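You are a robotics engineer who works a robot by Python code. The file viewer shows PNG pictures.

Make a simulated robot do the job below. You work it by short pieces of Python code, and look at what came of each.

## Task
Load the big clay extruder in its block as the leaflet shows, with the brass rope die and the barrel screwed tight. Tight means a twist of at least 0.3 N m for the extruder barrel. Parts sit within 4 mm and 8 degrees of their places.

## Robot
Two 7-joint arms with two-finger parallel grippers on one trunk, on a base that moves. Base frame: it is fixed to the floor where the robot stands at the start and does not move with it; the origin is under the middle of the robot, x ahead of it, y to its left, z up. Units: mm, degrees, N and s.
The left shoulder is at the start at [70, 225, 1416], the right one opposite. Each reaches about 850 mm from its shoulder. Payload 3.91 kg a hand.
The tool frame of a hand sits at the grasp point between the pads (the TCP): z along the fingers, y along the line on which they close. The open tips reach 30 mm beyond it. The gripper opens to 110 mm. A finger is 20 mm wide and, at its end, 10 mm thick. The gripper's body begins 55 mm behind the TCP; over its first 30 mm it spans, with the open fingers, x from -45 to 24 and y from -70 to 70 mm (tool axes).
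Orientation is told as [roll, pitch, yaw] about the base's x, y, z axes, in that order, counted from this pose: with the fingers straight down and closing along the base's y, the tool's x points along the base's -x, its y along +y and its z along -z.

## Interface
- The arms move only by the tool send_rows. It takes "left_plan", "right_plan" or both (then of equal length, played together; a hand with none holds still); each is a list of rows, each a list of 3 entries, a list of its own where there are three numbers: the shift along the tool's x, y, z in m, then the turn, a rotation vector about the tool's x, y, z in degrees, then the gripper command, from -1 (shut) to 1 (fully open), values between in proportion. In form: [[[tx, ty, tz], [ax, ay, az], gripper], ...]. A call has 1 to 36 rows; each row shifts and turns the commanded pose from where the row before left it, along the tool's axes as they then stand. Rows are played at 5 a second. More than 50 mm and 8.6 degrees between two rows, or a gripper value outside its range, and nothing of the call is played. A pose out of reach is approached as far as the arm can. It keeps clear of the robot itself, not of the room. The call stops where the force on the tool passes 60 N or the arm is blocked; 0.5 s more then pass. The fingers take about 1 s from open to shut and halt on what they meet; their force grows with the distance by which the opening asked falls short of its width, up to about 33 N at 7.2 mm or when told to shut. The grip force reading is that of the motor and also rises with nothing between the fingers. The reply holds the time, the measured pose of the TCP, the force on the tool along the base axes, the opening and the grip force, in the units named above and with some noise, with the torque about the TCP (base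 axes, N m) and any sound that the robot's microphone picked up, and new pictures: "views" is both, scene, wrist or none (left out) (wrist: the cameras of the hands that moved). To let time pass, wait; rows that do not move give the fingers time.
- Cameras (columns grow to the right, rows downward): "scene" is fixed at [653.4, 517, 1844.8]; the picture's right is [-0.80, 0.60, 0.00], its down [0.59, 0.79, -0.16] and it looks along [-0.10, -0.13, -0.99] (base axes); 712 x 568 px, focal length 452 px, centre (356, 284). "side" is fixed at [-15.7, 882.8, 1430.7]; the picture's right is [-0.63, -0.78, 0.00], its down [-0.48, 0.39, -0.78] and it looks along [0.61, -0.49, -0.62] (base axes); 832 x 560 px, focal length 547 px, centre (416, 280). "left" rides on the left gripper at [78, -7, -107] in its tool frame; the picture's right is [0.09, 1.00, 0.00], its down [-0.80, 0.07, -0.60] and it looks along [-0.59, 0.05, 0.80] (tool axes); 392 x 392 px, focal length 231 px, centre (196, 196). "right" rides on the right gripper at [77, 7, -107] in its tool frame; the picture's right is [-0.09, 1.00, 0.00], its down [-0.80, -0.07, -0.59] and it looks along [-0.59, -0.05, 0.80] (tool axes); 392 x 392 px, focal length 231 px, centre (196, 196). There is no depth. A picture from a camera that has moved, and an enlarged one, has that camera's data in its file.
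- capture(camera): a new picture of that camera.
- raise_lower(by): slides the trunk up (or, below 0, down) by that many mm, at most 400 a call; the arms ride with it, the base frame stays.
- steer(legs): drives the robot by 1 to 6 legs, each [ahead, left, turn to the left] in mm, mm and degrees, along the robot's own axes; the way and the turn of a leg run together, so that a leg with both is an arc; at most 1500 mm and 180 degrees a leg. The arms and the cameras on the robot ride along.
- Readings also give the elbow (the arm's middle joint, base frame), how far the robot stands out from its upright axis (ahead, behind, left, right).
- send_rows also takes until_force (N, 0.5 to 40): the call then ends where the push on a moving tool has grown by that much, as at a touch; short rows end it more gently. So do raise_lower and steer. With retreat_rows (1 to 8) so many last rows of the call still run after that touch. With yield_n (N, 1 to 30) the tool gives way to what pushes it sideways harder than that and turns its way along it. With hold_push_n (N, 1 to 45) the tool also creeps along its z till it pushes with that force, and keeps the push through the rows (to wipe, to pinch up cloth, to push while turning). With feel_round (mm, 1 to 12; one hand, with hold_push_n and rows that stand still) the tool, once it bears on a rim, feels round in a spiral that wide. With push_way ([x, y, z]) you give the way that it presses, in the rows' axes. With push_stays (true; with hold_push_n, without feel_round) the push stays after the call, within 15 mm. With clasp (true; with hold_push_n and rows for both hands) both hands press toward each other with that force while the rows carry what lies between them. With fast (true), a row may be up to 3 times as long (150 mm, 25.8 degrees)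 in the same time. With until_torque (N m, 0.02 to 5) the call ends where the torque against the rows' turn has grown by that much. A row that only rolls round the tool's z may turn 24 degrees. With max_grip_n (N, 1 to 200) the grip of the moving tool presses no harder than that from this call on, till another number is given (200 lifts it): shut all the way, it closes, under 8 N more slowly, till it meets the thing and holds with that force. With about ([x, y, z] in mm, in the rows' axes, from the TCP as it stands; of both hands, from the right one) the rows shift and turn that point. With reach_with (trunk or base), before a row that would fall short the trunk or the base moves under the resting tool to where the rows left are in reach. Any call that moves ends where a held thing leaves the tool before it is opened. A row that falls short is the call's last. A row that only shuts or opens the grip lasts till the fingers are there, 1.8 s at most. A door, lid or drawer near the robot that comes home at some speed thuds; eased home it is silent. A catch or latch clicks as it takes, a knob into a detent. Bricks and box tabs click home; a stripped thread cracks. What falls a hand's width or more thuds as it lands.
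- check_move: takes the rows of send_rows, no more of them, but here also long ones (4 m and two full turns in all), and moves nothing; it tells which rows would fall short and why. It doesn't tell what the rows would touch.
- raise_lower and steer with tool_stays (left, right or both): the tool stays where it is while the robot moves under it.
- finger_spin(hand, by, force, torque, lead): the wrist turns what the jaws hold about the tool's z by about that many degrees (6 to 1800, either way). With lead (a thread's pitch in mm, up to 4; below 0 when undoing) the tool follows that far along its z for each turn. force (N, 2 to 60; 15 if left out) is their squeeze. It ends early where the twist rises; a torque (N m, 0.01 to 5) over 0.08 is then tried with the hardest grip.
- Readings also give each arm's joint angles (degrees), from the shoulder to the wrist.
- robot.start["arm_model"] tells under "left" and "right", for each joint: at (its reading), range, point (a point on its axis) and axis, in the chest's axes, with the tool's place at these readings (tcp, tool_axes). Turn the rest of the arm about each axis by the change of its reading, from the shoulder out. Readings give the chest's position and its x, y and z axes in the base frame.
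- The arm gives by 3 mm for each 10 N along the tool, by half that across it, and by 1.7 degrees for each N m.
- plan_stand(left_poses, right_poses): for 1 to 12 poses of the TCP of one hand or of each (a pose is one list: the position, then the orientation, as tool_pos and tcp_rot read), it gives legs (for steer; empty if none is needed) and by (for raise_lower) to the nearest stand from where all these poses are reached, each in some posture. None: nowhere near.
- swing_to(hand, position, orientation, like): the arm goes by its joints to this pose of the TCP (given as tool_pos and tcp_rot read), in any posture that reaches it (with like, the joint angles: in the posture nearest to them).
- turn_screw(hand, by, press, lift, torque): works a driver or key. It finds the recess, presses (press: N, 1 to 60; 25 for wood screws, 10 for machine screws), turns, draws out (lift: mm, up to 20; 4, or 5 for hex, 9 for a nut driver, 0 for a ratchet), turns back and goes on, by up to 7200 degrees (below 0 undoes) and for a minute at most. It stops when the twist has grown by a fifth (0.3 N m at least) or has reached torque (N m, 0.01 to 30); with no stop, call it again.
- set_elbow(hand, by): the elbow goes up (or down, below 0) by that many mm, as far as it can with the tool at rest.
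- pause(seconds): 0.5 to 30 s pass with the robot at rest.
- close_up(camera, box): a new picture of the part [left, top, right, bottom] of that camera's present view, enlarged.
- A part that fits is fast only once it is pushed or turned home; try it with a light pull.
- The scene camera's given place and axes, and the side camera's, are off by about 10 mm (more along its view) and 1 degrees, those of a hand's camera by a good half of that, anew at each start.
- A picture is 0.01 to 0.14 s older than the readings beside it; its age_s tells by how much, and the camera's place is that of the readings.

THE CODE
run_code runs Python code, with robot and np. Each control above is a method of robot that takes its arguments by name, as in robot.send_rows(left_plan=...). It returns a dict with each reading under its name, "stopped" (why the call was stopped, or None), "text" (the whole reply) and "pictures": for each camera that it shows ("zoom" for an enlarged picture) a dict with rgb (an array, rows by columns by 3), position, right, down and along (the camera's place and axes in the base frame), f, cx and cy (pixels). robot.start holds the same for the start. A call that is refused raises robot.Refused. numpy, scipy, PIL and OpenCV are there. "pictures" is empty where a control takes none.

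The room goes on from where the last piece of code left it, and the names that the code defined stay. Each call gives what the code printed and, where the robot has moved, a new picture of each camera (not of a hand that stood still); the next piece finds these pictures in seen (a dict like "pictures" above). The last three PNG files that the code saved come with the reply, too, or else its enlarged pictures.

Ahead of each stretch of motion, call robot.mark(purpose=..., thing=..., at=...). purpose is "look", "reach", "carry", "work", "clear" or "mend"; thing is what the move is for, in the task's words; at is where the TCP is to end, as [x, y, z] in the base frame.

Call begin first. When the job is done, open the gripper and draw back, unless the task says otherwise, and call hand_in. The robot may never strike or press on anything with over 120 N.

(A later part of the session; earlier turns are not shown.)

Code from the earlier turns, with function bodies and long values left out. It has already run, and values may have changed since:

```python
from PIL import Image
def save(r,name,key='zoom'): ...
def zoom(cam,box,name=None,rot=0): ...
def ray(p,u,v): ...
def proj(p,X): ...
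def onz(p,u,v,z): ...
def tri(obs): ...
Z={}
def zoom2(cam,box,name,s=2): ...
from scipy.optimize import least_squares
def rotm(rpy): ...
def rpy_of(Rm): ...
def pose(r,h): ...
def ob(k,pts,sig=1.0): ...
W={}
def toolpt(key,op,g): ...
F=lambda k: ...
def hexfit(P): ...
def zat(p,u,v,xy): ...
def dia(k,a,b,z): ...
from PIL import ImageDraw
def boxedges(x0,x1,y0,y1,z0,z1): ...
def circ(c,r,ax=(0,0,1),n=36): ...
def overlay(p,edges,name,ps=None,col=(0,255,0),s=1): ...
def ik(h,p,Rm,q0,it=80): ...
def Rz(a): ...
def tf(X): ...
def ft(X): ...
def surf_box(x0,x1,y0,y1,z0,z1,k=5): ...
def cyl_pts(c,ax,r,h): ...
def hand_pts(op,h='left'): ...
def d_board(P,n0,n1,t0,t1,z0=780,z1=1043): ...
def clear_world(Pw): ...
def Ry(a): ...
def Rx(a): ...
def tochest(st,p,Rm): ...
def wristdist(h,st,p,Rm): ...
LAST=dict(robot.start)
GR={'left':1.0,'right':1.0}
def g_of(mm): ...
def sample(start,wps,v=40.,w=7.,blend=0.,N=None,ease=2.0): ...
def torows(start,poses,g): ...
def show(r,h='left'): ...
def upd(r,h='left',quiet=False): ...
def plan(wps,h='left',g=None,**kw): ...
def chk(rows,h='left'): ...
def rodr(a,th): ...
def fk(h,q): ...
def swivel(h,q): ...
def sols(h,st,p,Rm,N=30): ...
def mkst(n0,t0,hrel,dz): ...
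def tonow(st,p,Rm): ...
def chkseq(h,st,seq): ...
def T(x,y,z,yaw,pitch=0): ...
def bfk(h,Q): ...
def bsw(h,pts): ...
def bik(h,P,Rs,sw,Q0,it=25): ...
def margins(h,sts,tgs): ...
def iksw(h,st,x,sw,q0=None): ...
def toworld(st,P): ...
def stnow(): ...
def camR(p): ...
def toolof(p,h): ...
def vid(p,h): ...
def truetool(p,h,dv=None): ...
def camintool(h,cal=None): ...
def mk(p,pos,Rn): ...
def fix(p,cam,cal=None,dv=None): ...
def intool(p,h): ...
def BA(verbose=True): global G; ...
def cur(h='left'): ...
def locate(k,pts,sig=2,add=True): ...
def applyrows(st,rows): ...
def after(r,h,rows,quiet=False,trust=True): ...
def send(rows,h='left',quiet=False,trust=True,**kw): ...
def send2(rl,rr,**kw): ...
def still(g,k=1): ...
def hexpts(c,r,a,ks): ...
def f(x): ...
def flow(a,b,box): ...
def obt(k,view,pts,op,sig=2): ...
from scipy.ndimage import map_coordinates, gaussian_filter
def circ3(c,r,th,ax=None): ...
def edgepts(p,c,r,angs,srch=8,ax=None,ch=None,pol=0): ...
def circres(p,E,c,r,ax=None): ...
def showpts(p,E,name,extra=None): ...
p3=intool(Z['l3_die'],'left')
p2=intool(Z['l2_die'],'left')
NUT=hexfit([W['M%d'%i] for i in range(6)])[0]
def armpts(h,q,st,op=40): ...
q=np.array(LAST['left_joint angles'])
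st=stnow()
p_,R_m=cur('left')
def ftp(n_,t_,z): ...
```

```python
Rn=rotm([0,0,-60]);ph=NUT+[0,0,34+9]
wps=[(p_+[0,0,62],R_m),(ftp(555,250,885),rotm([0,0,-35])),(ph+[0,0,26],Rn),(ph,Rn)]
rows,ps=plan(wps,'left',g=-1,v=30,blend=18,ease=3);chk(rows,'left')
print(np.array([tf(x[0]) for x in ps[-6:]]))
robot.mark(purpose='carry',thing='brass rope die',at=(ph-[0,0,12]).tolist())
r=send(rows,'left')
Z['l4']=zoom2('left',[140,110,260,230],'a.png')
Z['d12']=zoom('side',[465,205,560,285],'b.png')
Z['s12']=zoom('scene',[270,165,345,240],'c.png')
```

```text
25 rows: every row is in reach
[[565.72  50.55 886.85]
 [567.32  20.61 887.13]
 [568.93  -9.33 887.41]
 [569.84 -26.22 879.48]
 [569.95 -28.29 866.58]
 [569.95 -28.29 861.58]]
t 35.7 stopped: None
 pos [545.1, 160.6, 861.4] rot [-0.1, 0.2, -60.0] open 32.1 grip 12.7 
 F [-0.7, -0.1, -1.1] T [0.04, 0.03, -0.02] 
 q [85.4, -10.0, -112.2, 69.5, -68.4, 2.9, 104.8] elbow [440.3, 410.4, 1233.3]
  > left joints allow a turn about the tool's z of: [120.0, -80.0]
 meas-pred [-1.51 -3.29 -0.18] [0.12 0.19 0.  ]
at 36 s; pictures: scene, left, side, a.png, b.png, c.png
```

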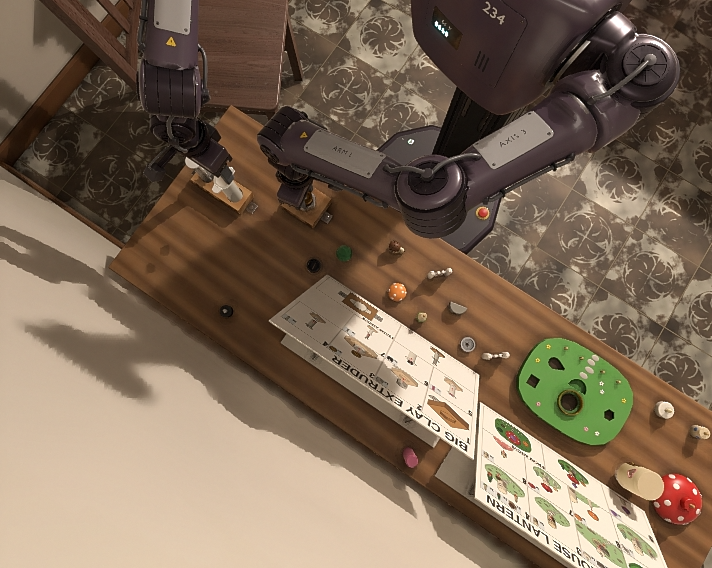

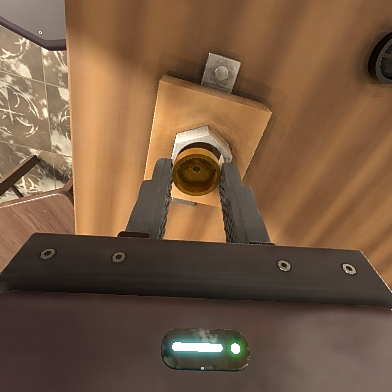

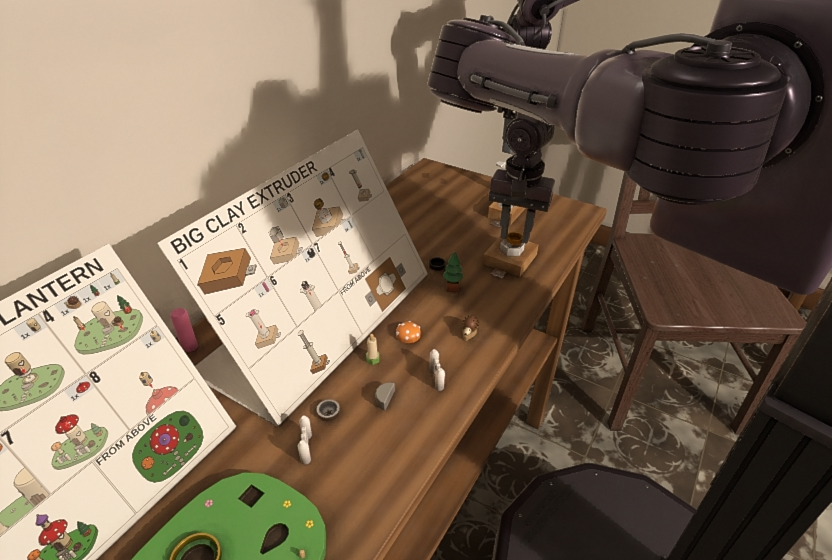

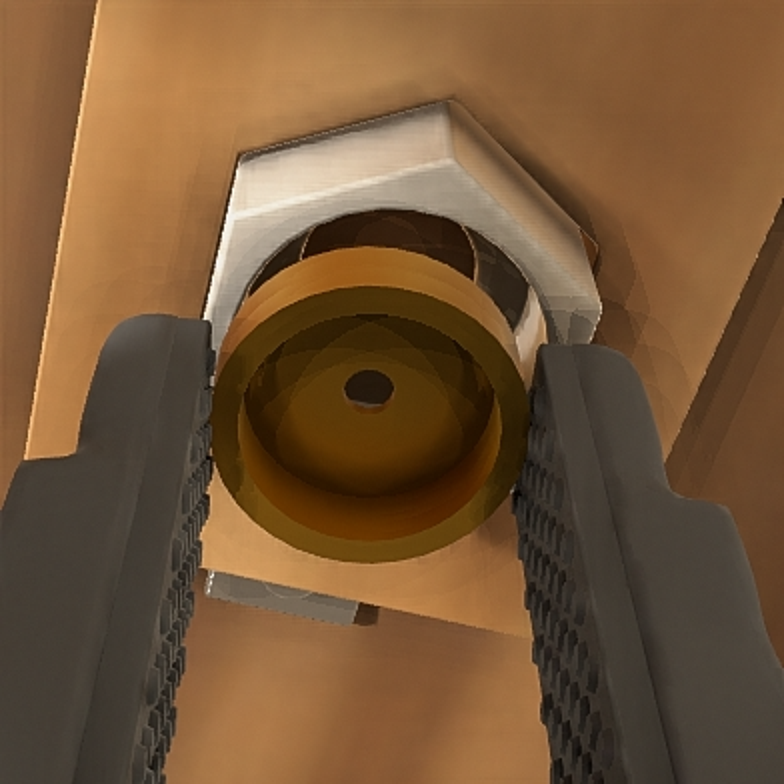

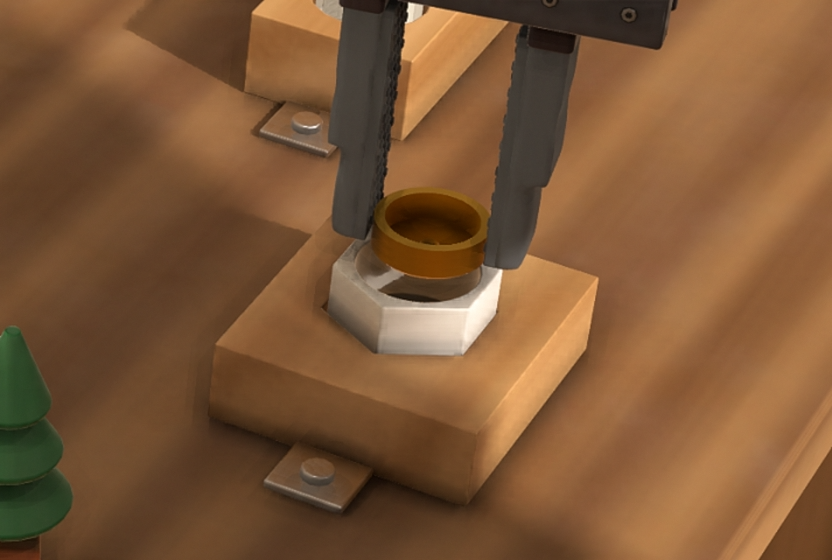

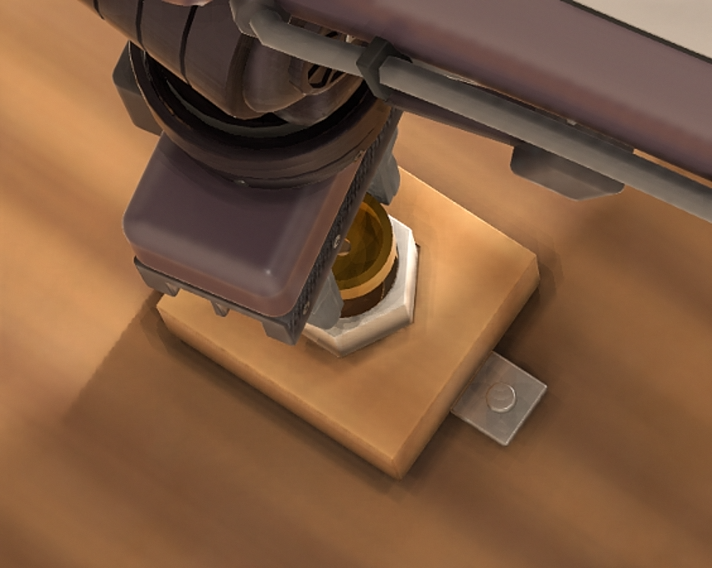

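```python
locate('l4',dict(M1=(232,218),M2=(452,160),M3=(602,305),H1=(238,154),H2=(452,98),H3=(599,243)),sig=2.5,add=False)
def fitdie(kh,kd,ks,c0):
    ph_=F(kh);pd=F(kd);c=np.array(c0,float)
    for it in range(3):
        a0=np.degrees(np.arctan2(*cur('left')[1][1::-1,0]))
        E1=edgepts(ph_,c,16.5,a0+np.r_[np.arange(125,236,5.),np.arange(-50,51,8.)],7);E2=edgepts(pd,c,16.5,np.r_[np.arange(-100,-5,6.),np.arange(90,170,6.)],6)
        fs=lambda x:np.r_[circres(ph_,E1,x,16.5)/2,circres(pd,E2,x,16.5)]
        s=least_squares(fs,c,loss='soft_l1');c=s.x
    print('die top',c,np.abs(s.fun).mean(),len(E1),len(E2))
    return c
p_,R_m=cur('left')
c=fitdie('l4','d12','s12',p_+R_m@[0,0,25.7]);print('in tool',R_m.T@(c-p_),'off',c-NUT)
print('hole',tri([(F('l4'),368.5,387),(F('s12'),343,245)]))
```

```text
dv [-0.57  1.38  0.58  0.04 -0.03 -0.07] rms 2.6928155632136934 tool [544.83 162.44 860.48] [ -0.06   0.15 -59.95]
die top [545.03 162.17 833.8 ] 1.8015094278763635 36 30
in tool [-0.4   0.07 26.68] off [-1.58 -1.71 15.22]
hole (array([543.92, 163.07, 826.97]), [np.float64(0.3723887450293204), np.float64(0.3723887450292249)])
at 36 s; pictures: none, as the robot has not moved
```

```python
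def ov(k,edges,name,crop=None,s=2,ps=None):
    p=F(k);overlay(p,edges,name,s=s,ps=ps)
    if crop: Image.open(name).crop([x*s for x in crop]).save(name)
E=circ(c,16.5)+circ(c-[0,0,8.4],16.5)+circ(NUT,17.7)+circ(c-[0,0,7.8],2.6)
ov('l4',E,'a.png',s=1);ov('d12',E,'b.png',(300,150,540,370),3);ov('s12',E,'c.png',(250,160,450,370),3)
```

```text
at 36 s; pictures: a.png, b.png, c.png
```

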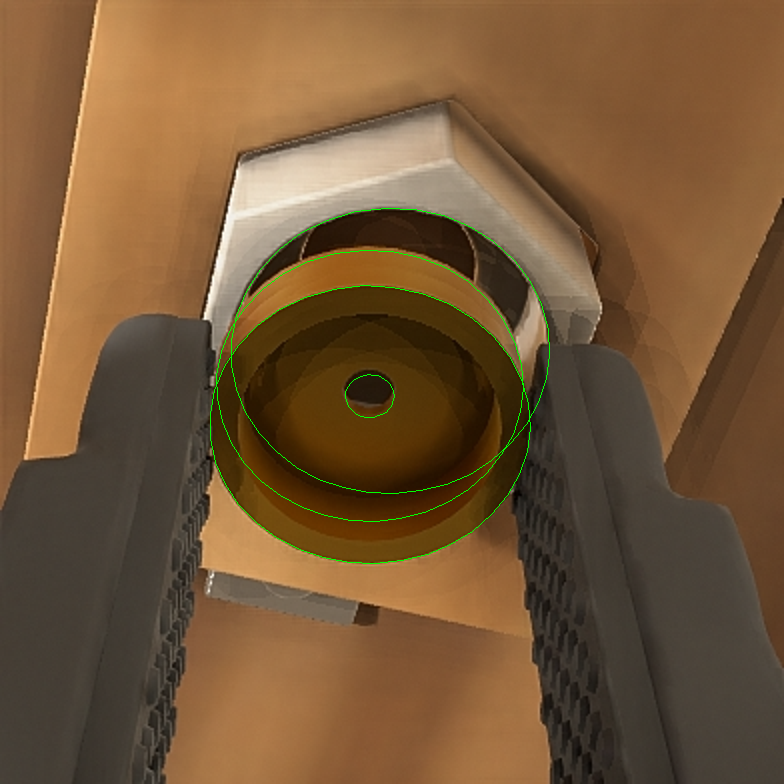

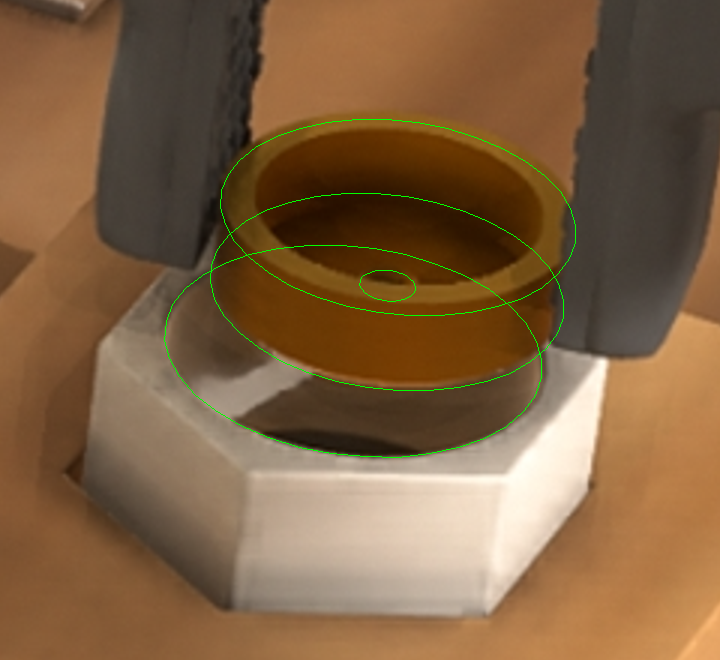

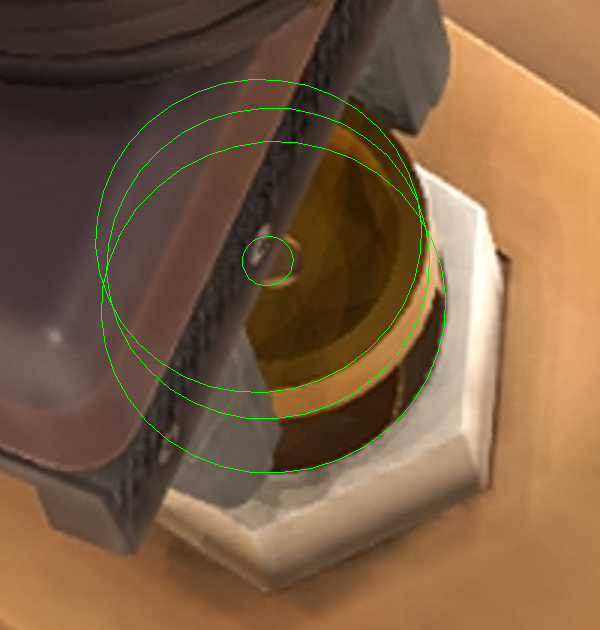

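```python
p_,R_m=cur('left');pa=p_+[2.2,1.4,-4.8]
rows=torows(cur('left'),[(p_+[2.2,1.4,-1.5],R_m),(pa,R_m)],-1)
robot.mark(purpose='carry',thing='brass rope die',at=(pa-[0,0,6]).tolist())
r=send(rows,'left')
Z['l5']=zoom2('left',[140,110,260,230])  if False else zoom2('left',[140,110,260,230],'x1.png')
Z['d13']=zoom('side',[465,205,560,285]);Z['s13']=zoom('scene',[270,165,345,240])
c=np.array([NUT[0],NUT[1],830.4])
E=circ(c,16.5)+circ(c-[0,0,9.5],16.5)+circ(NUT,17.7)+circ(c-[0,0,8.5],2.6)
Image.fromarray(Z['l5']['rgb']).save('a.png');ov('d13',E,'b.png',(300,150,540,370),3);ov('s13',E,'c.png',(250,160,450,370),3)
```

```text
t 36.7 stopped: None
 pos [547.2, 162.1, 857.1] rot [-0.1, 0.2, -60.0] open 32.1 grip 12.8 
 F [0.7, 0.4, -0.4] T [0.0, -0.02, -0.04] 
 q [84.8, -10.2, -112.7, 68.3, -67.9, 3.0, 104.0] elbow [441.2, 410.0, 1228.4]
  > left joints allow a turn about the tool's z of: [120.0, -80.0]
 meas-pred [ 0.17 -1.74  1.42] [ 0.02  0.06 -0.05]
at 37 s; pictures: scene, left, side, a.png, b.png, c.png
```

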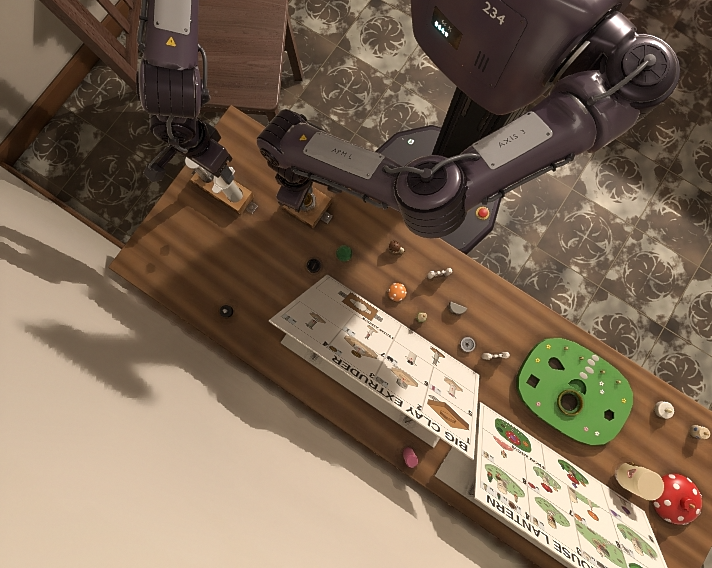

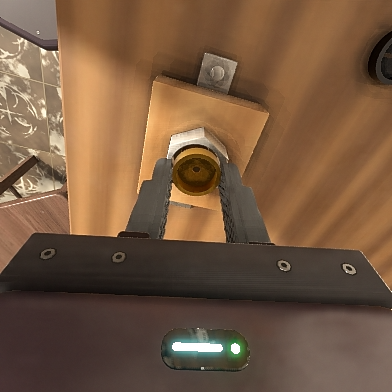

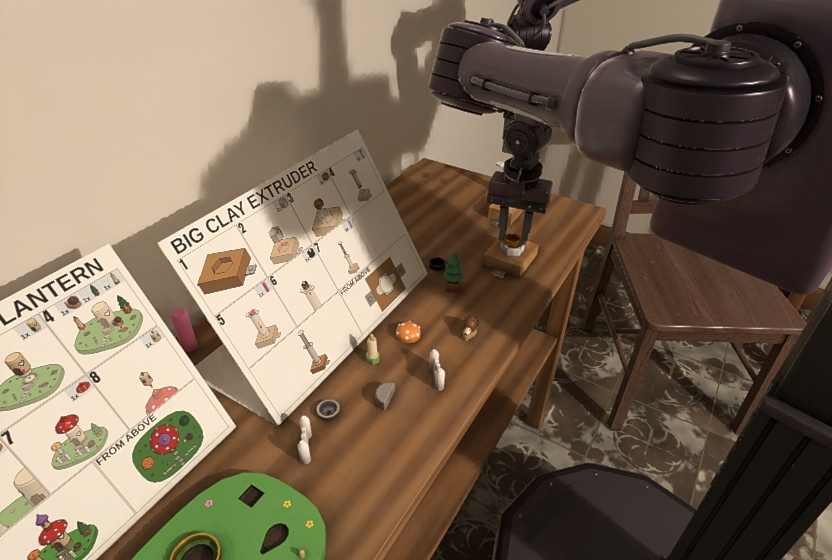

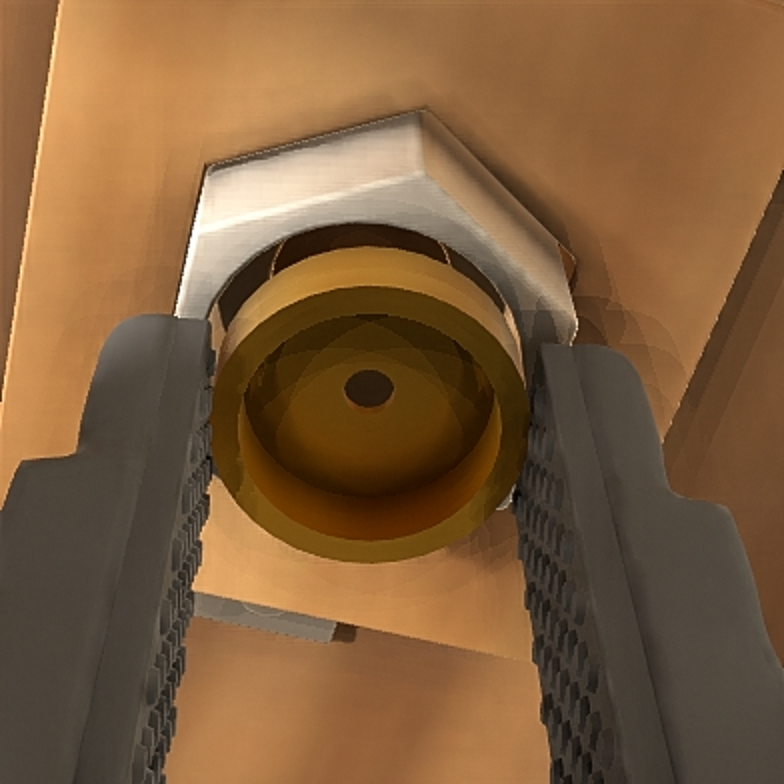

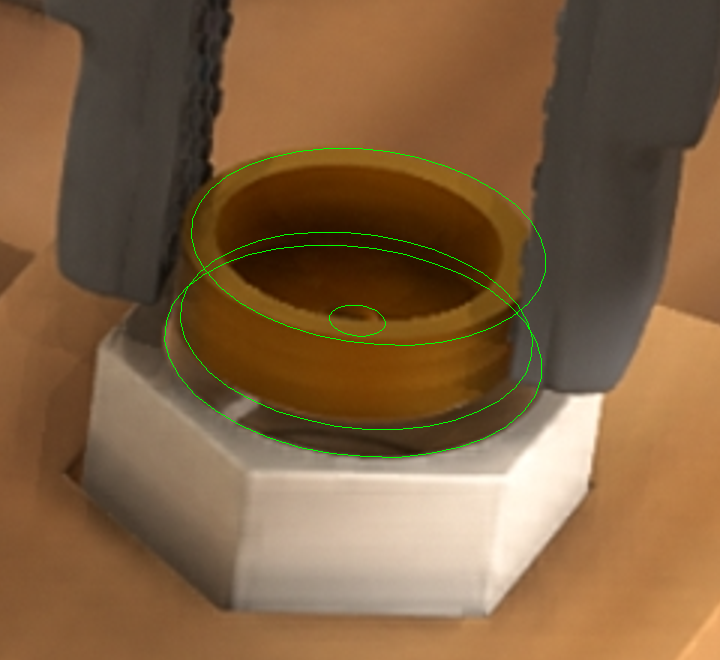

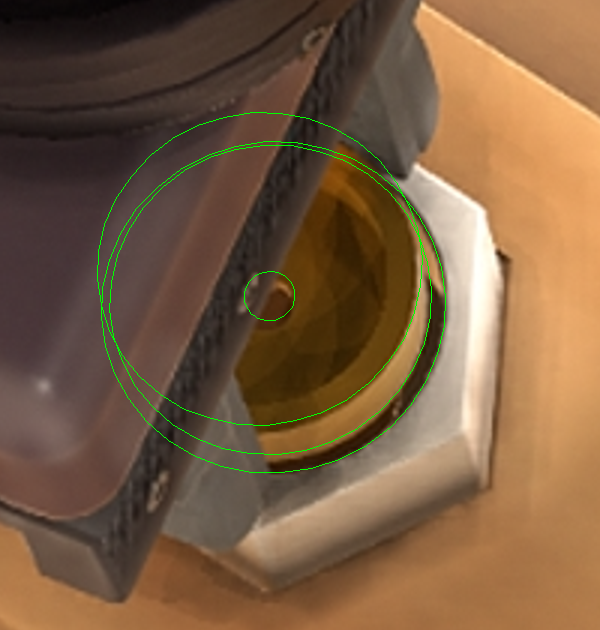

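```python
p_,R_m=cur('left');pa=p_+[-0.75,-0.4,0]
rows=torows(cur('left'),[(pa-[0,0,z],R_m) for z in(.5,2,3.7,5.3,6.6)],-1)
robot.mark(purpose='carry',thing='brass rope die',at=(pa-[0,0,6.6]).tolist())
r=send(rows,'left',until_force=3)
Z['l6']=zoom2('left',[140,110,260,230],'a.png')
Z['d14']=zoom('side',[485,220,545,270],'b.png')
```

```text
t 38.5 stopped: stopped in row 5 (left hand): the force on the tool changed by as much as was asked; the commanded pose now lies on the row's line, as far along as the tool got
 pos [546.5, 162.4, 850.8] rot [-0.1, 0.2, -60.0] open 32.1 grip 12.7 
 F [1.3, -0.5, -0.9] T [0.05, -0.02, -0.02] 
 q [84.2, -10.3, -112.9, 68.2, -67.6, 2.5, 104.0] elbow [438.2, 408.0, 1224.7]
  > left joints allow a turn about the tool's z of: [120.0, -80.0]
  > stopped in row 5 (left hand): the force on the tool changed by as much as was asked; the commanded pose now lies on the row's line, as far along as the tool got
 meas-pred [ 0.16 -0.43  1.22] [ 0.01  0.03 -0.02]
at 38 s; pictures: scene, left, side, a.png, b.png
```

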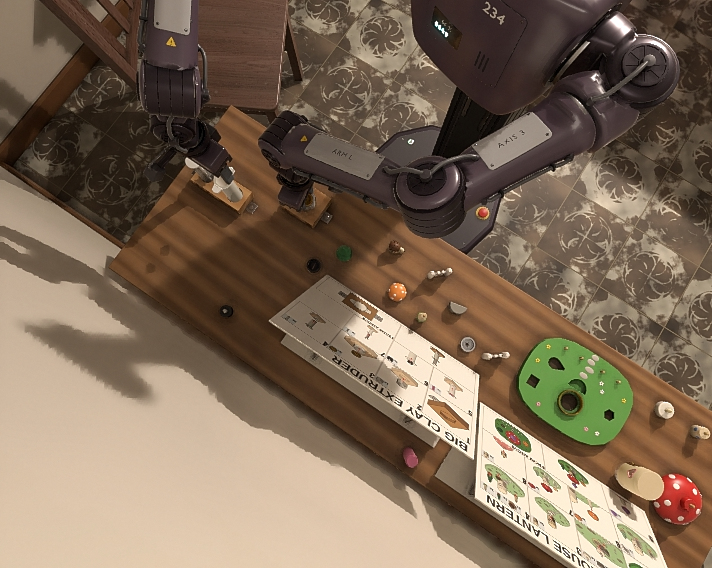

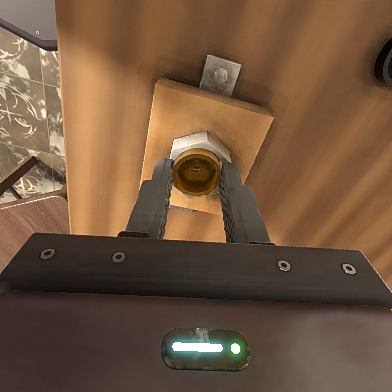

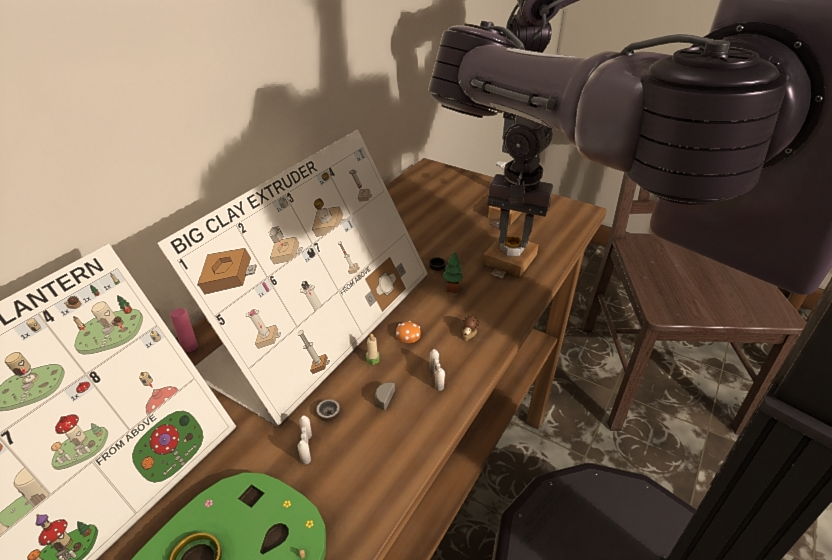

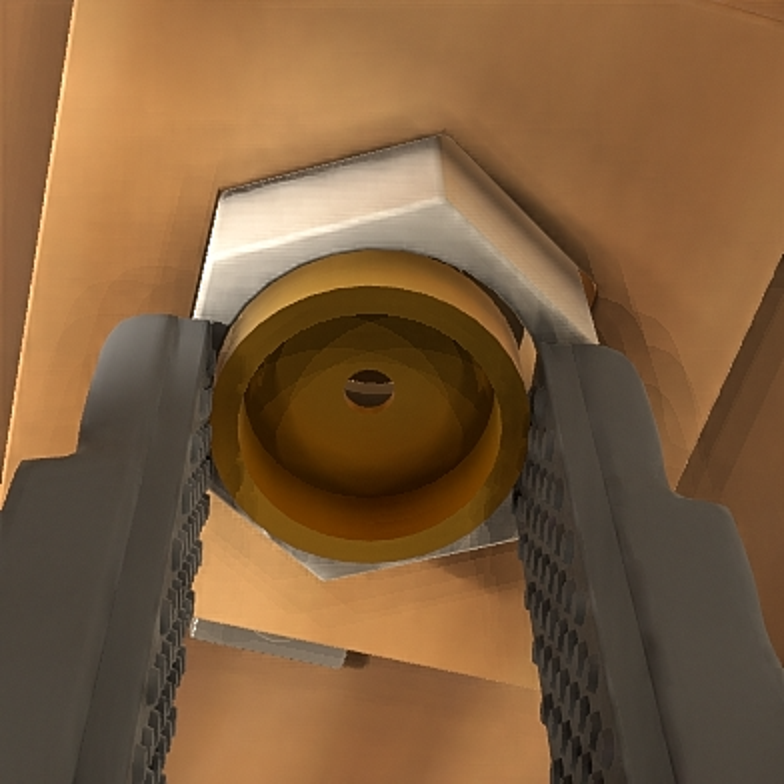

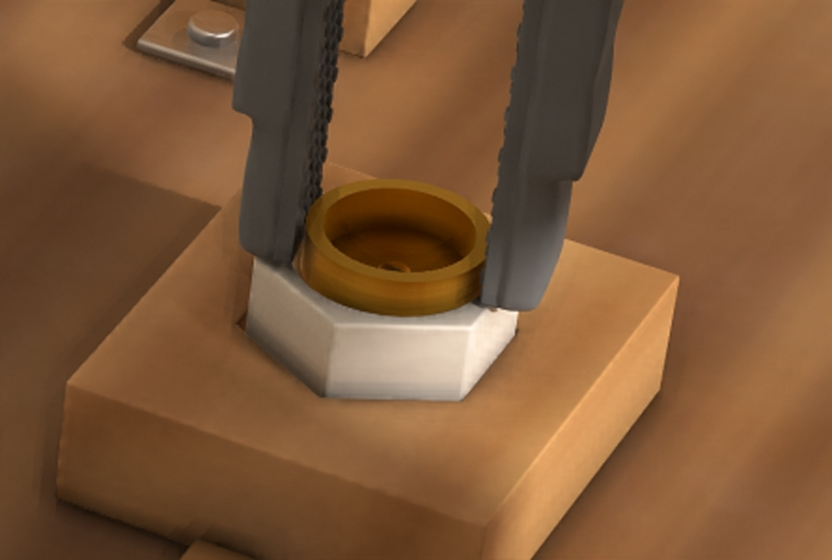

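```python
locate('l6',dict(M1=(211,260),M2=(442,198),M5=(326,580),H1=(219,191),H2=(442,131)),sig=2.5,add=False)
p_,R_m=cur('left');c=p_+R_m@[0.3,0.07,25.3];print(c,c-NUT)
pd=F('d14');print(tri([(pd,398,231),(F('l6'),370,428)]))
E=circ(c,16.5)+circ(c-[0,0,9.5],16.5)+circ(NUT,17.7)
ov('d14',E,'b.png',(220,140,570,410),2)
Z['s14']=zoom('scene',[270,165,345,240]);ov('s14',E,'c.png',(250,160,450,370),3)
```

```text
dv [-0.34  2.02  0.56  0.03 -0.02 -0.06] rms 2.678300017270121 tool [545.73 163.51 850.53] [ -0.12   0.17 -59.89]
[545.56 163.85 825.23] [-1.05 -0.04  6.65]
(array([545.08, 164.72, 825.64]), [np.float64(0.13964247864717694), np.float64(0.1396424786470923)])
at 38 s; pictures: b.png, c.png
```

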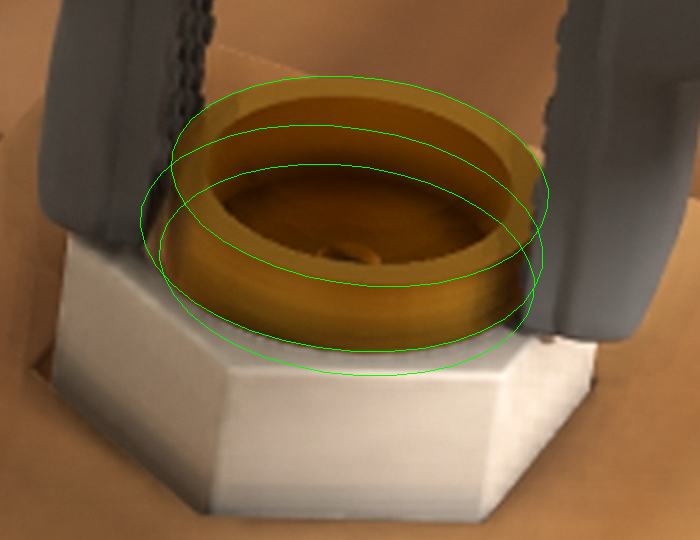

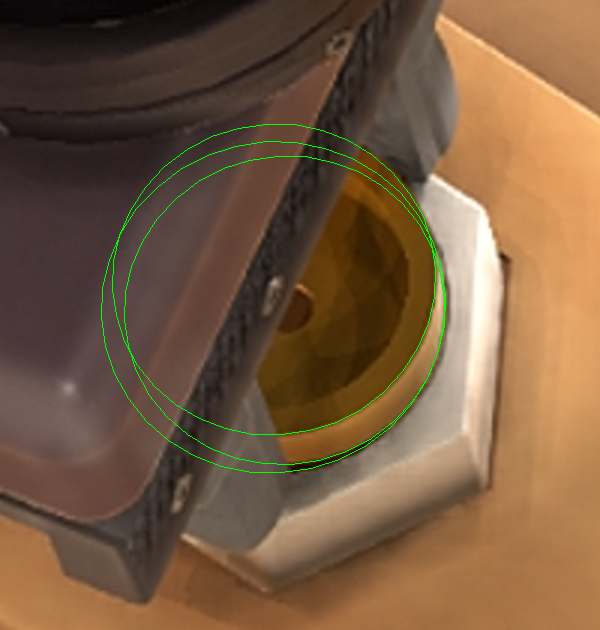

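```python
robot.mark(purpose='clear',thing='brass rope die',at=cur('left')[0].tolist())
r=send(still(g_of(44)),'left')
Z['l7']=zoom2('left',[140,110,260,230],'a.png')
Z['s15']=zoom('scene',[285,178,330,223],'b.png')
```

```text
t 40.0 stopped: None
 pos [545.7, 163.8, 852.0] rot [-0.1, 0.2, -60.0] open 44.4 grip 0.0 
 F [0.2, -0.5, -0.1] T [-0.06, 0.02, 0.02] 
 q [84.2, -10.0, -112.9, 68.3, -67.6, 2.5, 103.9] elbow [438.1, 409.7, 1227.9]
  > left joints allow a turn about the tool's z of: [120.0, -80.0]
 meas-pred [-0.03  0.29  1.47] [ 0.04  0.   -0.11]
at 40 s; pictures: scene, left, side, a.png, b.png
```

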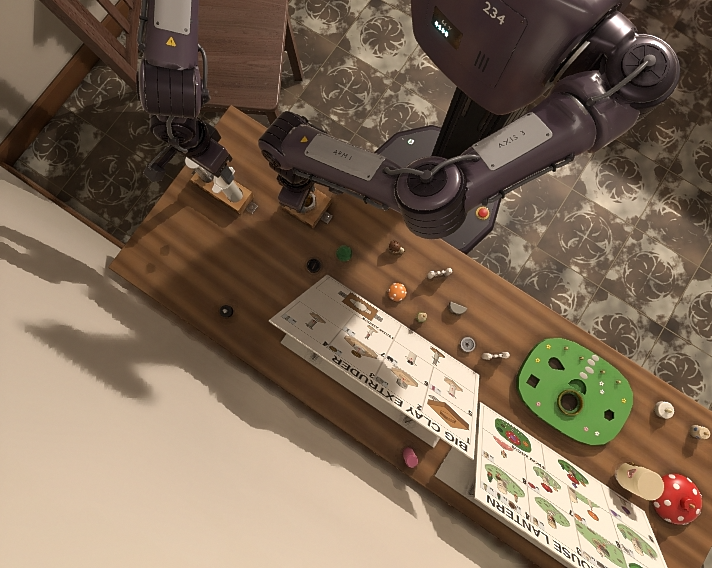

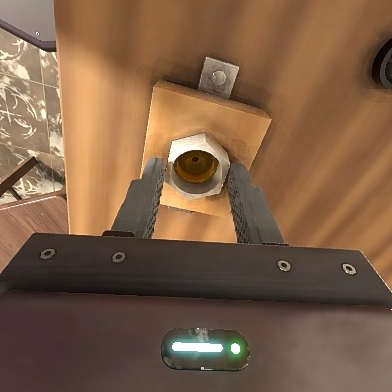

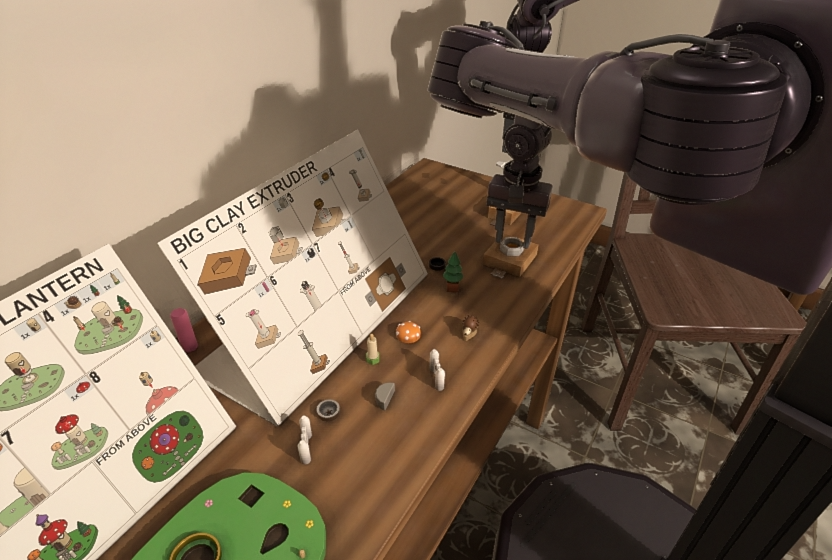

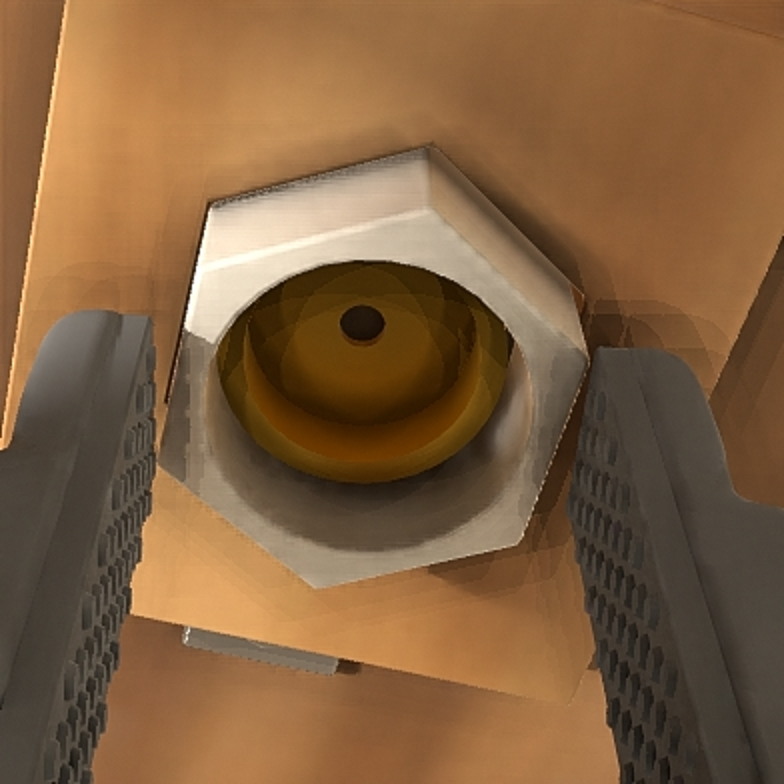

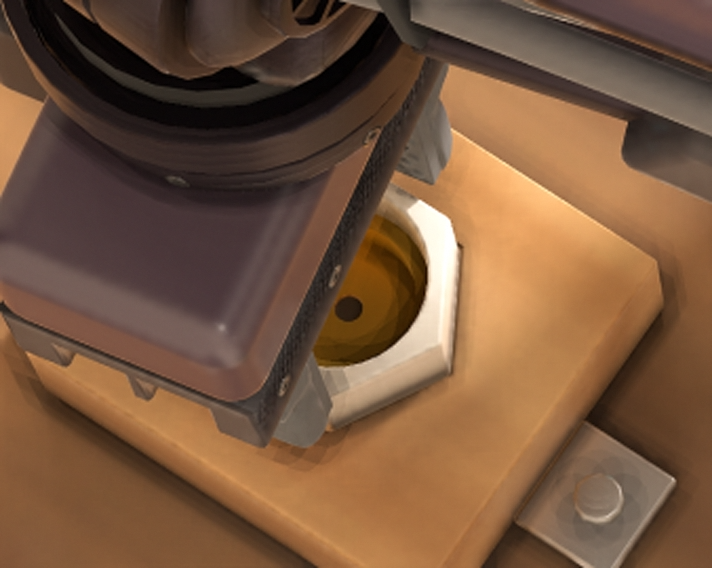

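```python
locate('l7',dict(M1=(200,272),M2=(431,210),M3=(587,360),M4=(521,544),M5=(316,588),M0=(160,466),H1=(208,203),H2=(431,143)),sig=3,add=False)
print('die hole',tri([(F('l7'),362,323),(F('s15'),349,307)]))
print('rack hole',onz(F('r10_rack'),216,315,W['RC'][2]),dia('r10_rack',(142,315),(289,315),W['RC'][2])[0],'tube',dia('r2_rack',(494,270),(630,262),W['RC'][2])[0],'top',W['bar'])
print('wings',onz(F('r10_rack'),190,303,W['bar'][2]),onz(F('r10_rack'),228,627,W['bar'][2]))
pl_,Rl_=cur('left')
psl=sample(cur('left'),[(pl_+[0,0,60],Rl_),(ftp(575,100,960),rotm([0,0,-65])),(ftp(620,400,1000),rotm([0,0,-72]))],v=40,blend=25)
BAR=W['bar'].copy();Rbar=rotm([0,0,199.4]);pg=BAR+[0,0,5]
psr=sample(cur('right'),[(pg+[0,0,40],Rbar),(pg,Rbar)],N=8,blend=8)
rl=torows(cur('left'),psl,g_of(44));rr=still(GR['right'],len(rl)-8)+torows(cur('right'),psr,g_of(56))
print(len(rl),robot.check_move(left_plan=rl,right_plan=rr)['text'])
robot.mark(purpose='reach',thing='extruder barrel',at=pg.tolist())
r=send2(rl,rr)
Z['r16']=zoom2('right',[120,95,260,250],'a.png')
Z['d16']=zoom('side',[460,125,580,235],'b.png')
Z['s16']=zoom('scene',[270,165,345,240],'c.png')
```

```text
dv [-1.66  0.25  0.22  0.02 -0.01 -0.07] rms 2.365328162547647 tool [545.78 165.45 851.6 ] [ -0.08   0.31 -59.89]
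die hole (array([545.61, 164.06, 797.81]), [np.float64(0.019858261177442126), np.float64(0.019858261177355545)])
rack hole [673.74  49.98 807.36] 38.2 tube 33.1 top [672.21  49.8  901.63]
wings [702.46  60.45 901.63] [639.81  38.57 901.63]
15 every row is in reach
t 44.3 stopped: None
 pos [452.7, 584.8, 999.1] rot [0.0, -0.3, -72.5] open 44.4 grip 0.1 
 F [0.0, 0.1, 0.8] T [-0.01, -0.01, 0.03] 
 q [123.0, 72.5, -127.1, 120.8, -80.2, 5.3, 57.0] elbow [207.0, 737.6, 1309.3]
  > left joints allow a turn about the tool's z of: [230.0, -110.0]
  > right joints allow a turn about the tool's z of: [240.0, -130.0]
 meas-pred [ 2.1   0.54 -0.9 ] [-0.29 -0.09 -0.5 ]
t 44.3 stopped: None
 pos [671.8, 49.6, 906.9] rot [-0.2, 0.0, -160.5] open 56.3 grip 0.1 
 F [0.0, 1.1, 0.5] T [-0.02, -0.02, 0.0] 
 q [100.3, 32.9, -125.1, 80.7, -61.8, 13.2, -55.0] elbow [467.4, -118.1, 1296.6]
  > left joints allow a turn about the tool's z of: [230.0, -110.0]
  > right joints allow a turn about the tool's z of: [240.0, -130.0]
 meas-pred [-0.41 -0.2   0.27] [0.19 0.07 0.1 ]
at 44 s; pictures: scene, right, left, side, a.png, b.png, c.png
```

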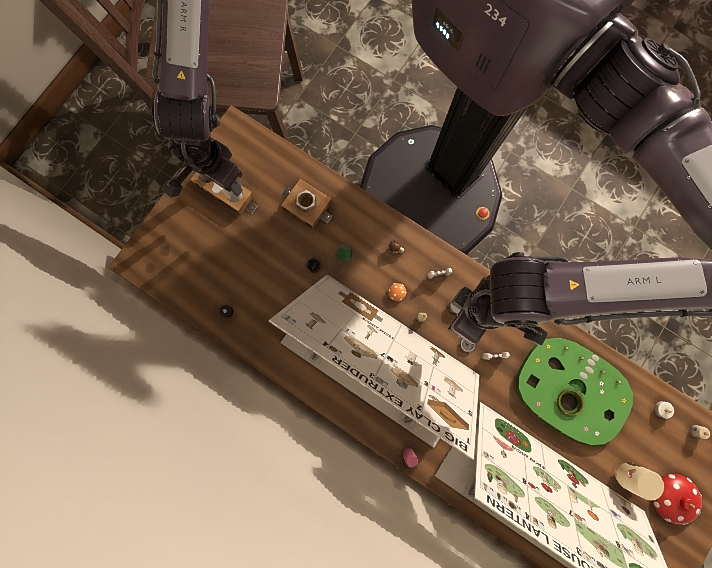

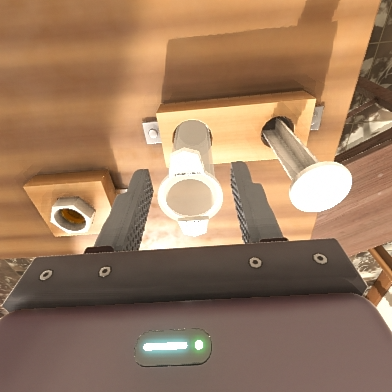

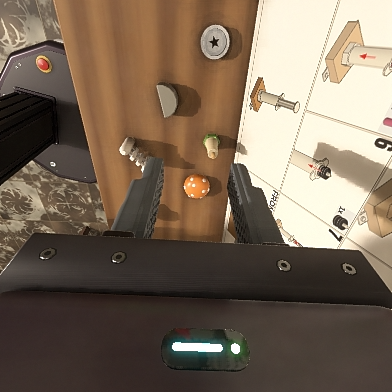

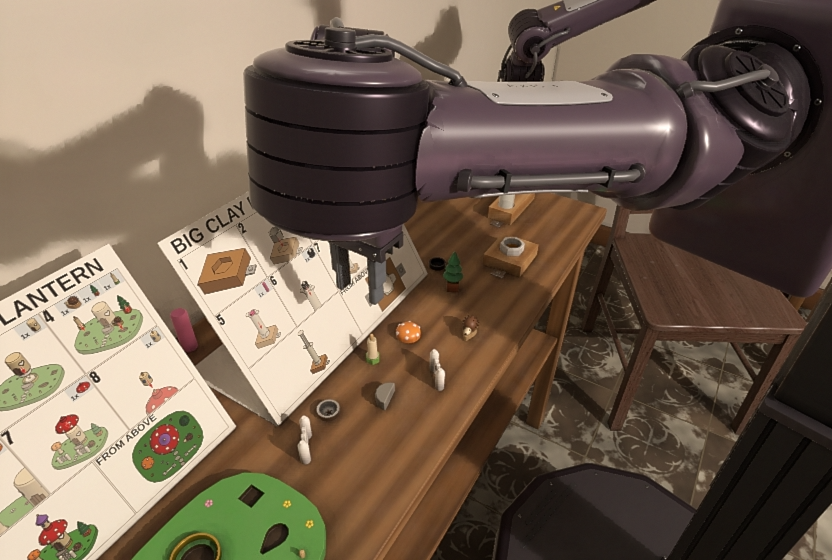

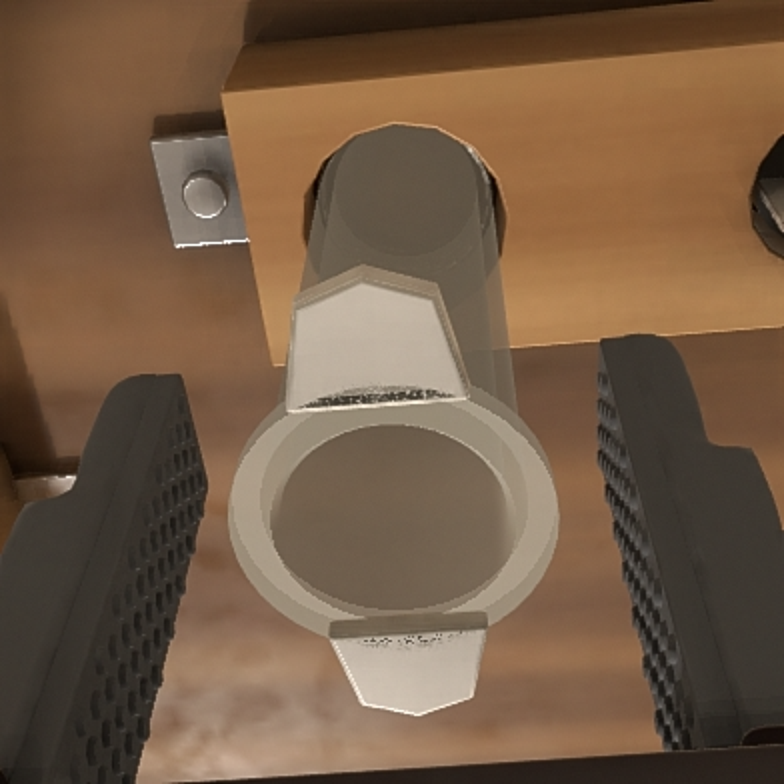

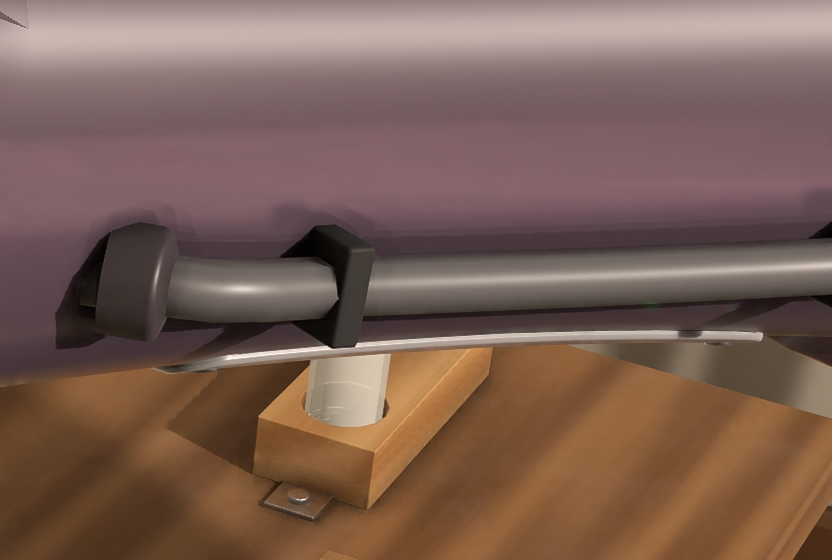

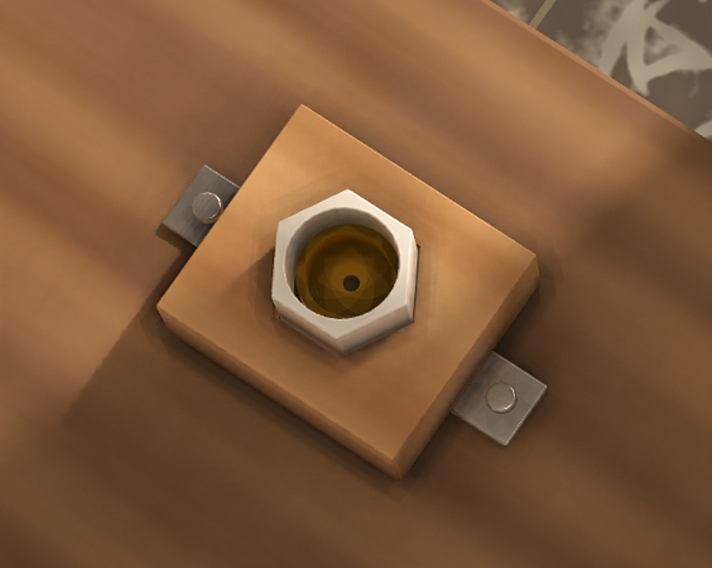

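```python
pt=intool(Z['r16'],'right')
for z0 in(3,5,7):
    c=onz(pt,393.5,523,z0)
    for it in range(2):
        E=edgepts(pt,c,14.8,np.r_[np.arange(-80,81,6.)],10);E2=edgepts(pt,c,20.2,np.r_[np.arange(50,131,6.),np.arange(230,311,6.)],10)
        s=least_squares(lambda x:np.r_[circres(pt,E,[x[0],x[1],z0],x[2]),circres(pt,E2,[x[0],x[1],z0],x[3])],[c[0],c[1],15,20.5],loss='soft_l1');c=np.array([*s.x[:2],z0])
    print(z0,s.x,np.abs(s.fun).mean())
pp=F('r10_rack');c=W['bar'].copy()
E=edgepts(pp,c,14.8,19+180+np.r_[np.arange(-80,81,6.)],8);E2=edgepts(pp,c,20.2,19+np.r_[np.arange(50,131,6.),np.arange(230,311,6.)],8)
s=least_squares(lambda x:np.r_[circres(pp,E,[x[0],x[1],c[2]],x[2]),circres(pp,E2,[x[0],x[1],c[2]],x[3])],[c[0],c[1],15,20.5],loss='soft_l1');print(s.x,np.abs(s.fun).mean())
locate('r16',dict(RC=(222,93),rb=(204,196),RB=(272,366)),add=False)
p_,R_m=cur('right');print(R_m.T@(W['bar']-p_))
```

```text
3 [ 0.82  0.34 14.56 20.02] 0.8616110394590872
5 [-0.69  0.15 14.82 20.38] 0.8416573792320523
7 [-2.18 -0.05 15.06 20.73] 0.8131954155059461
[671.93  49.74  15.28  20.51] 0.4249573356395352
dv [ 1.14 -0.16 -0.17 -0.01 -0.04  0.01] rms 1.4214745951531969 tool [672.44  50.02 905.95] [  -0.22    0.04 -160.41]
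[-0.29  0.15  4.31]
at 44 s; pictures: none, as the robot has not moved
```

```python
robot.mark(purpose='reach',thing='extruder barrel',at=cur('right')[0].tolist())
r=send(still(-1),'right',max_grip_n=200)
assert 36<r['right_opening']<43
p_,R_m=cur('right');NUT=np.array([546.6,164.1,818.6])
Rs=rotm([0,0,325]);ph=NUT+[0,0,125+12]
wps=[(p_+[0,0,40],R_m),(p_+[0,0,66],rotm([0,0,207])),(ph+[0,0,18],rotm([0,0,320])),(ph,Rs)]
rows,ps=plan(wps,'right',g=-1,v=22,w=8,blend=10);chk(rows,'right')
print(np.array([x[0] for x in ps[:8]]))
```

```text
t 45.3 stopped: None
 pos [672.9, 50.5, 906.3] rot [0.4, 0.2, -160.3] open 33.0 grip 32.7 
 F [0.4, -0.6, 1.5] T [0.03, -0.09, 0.01] 
 q [100.5, 32.8, -125.2, 81.0, -61.9, 12.6, -54.7] elbow [467.4, -118.1, 1296.6]
  > right joints allow a turn about the tool's z of: [240.0, -130.0]
 meas-pred [0.46 0.48 0.35] [-0.53 -0.36  0.11]
Traceback (most recent call last):
  File "code69", line 4, in <module>
    assert 36<r['right_opening']<43
           ^^^^^^^^^^^^^^^^^^^^^^^^
AssertionError
at 45 s; pictures: scene, right, side
```

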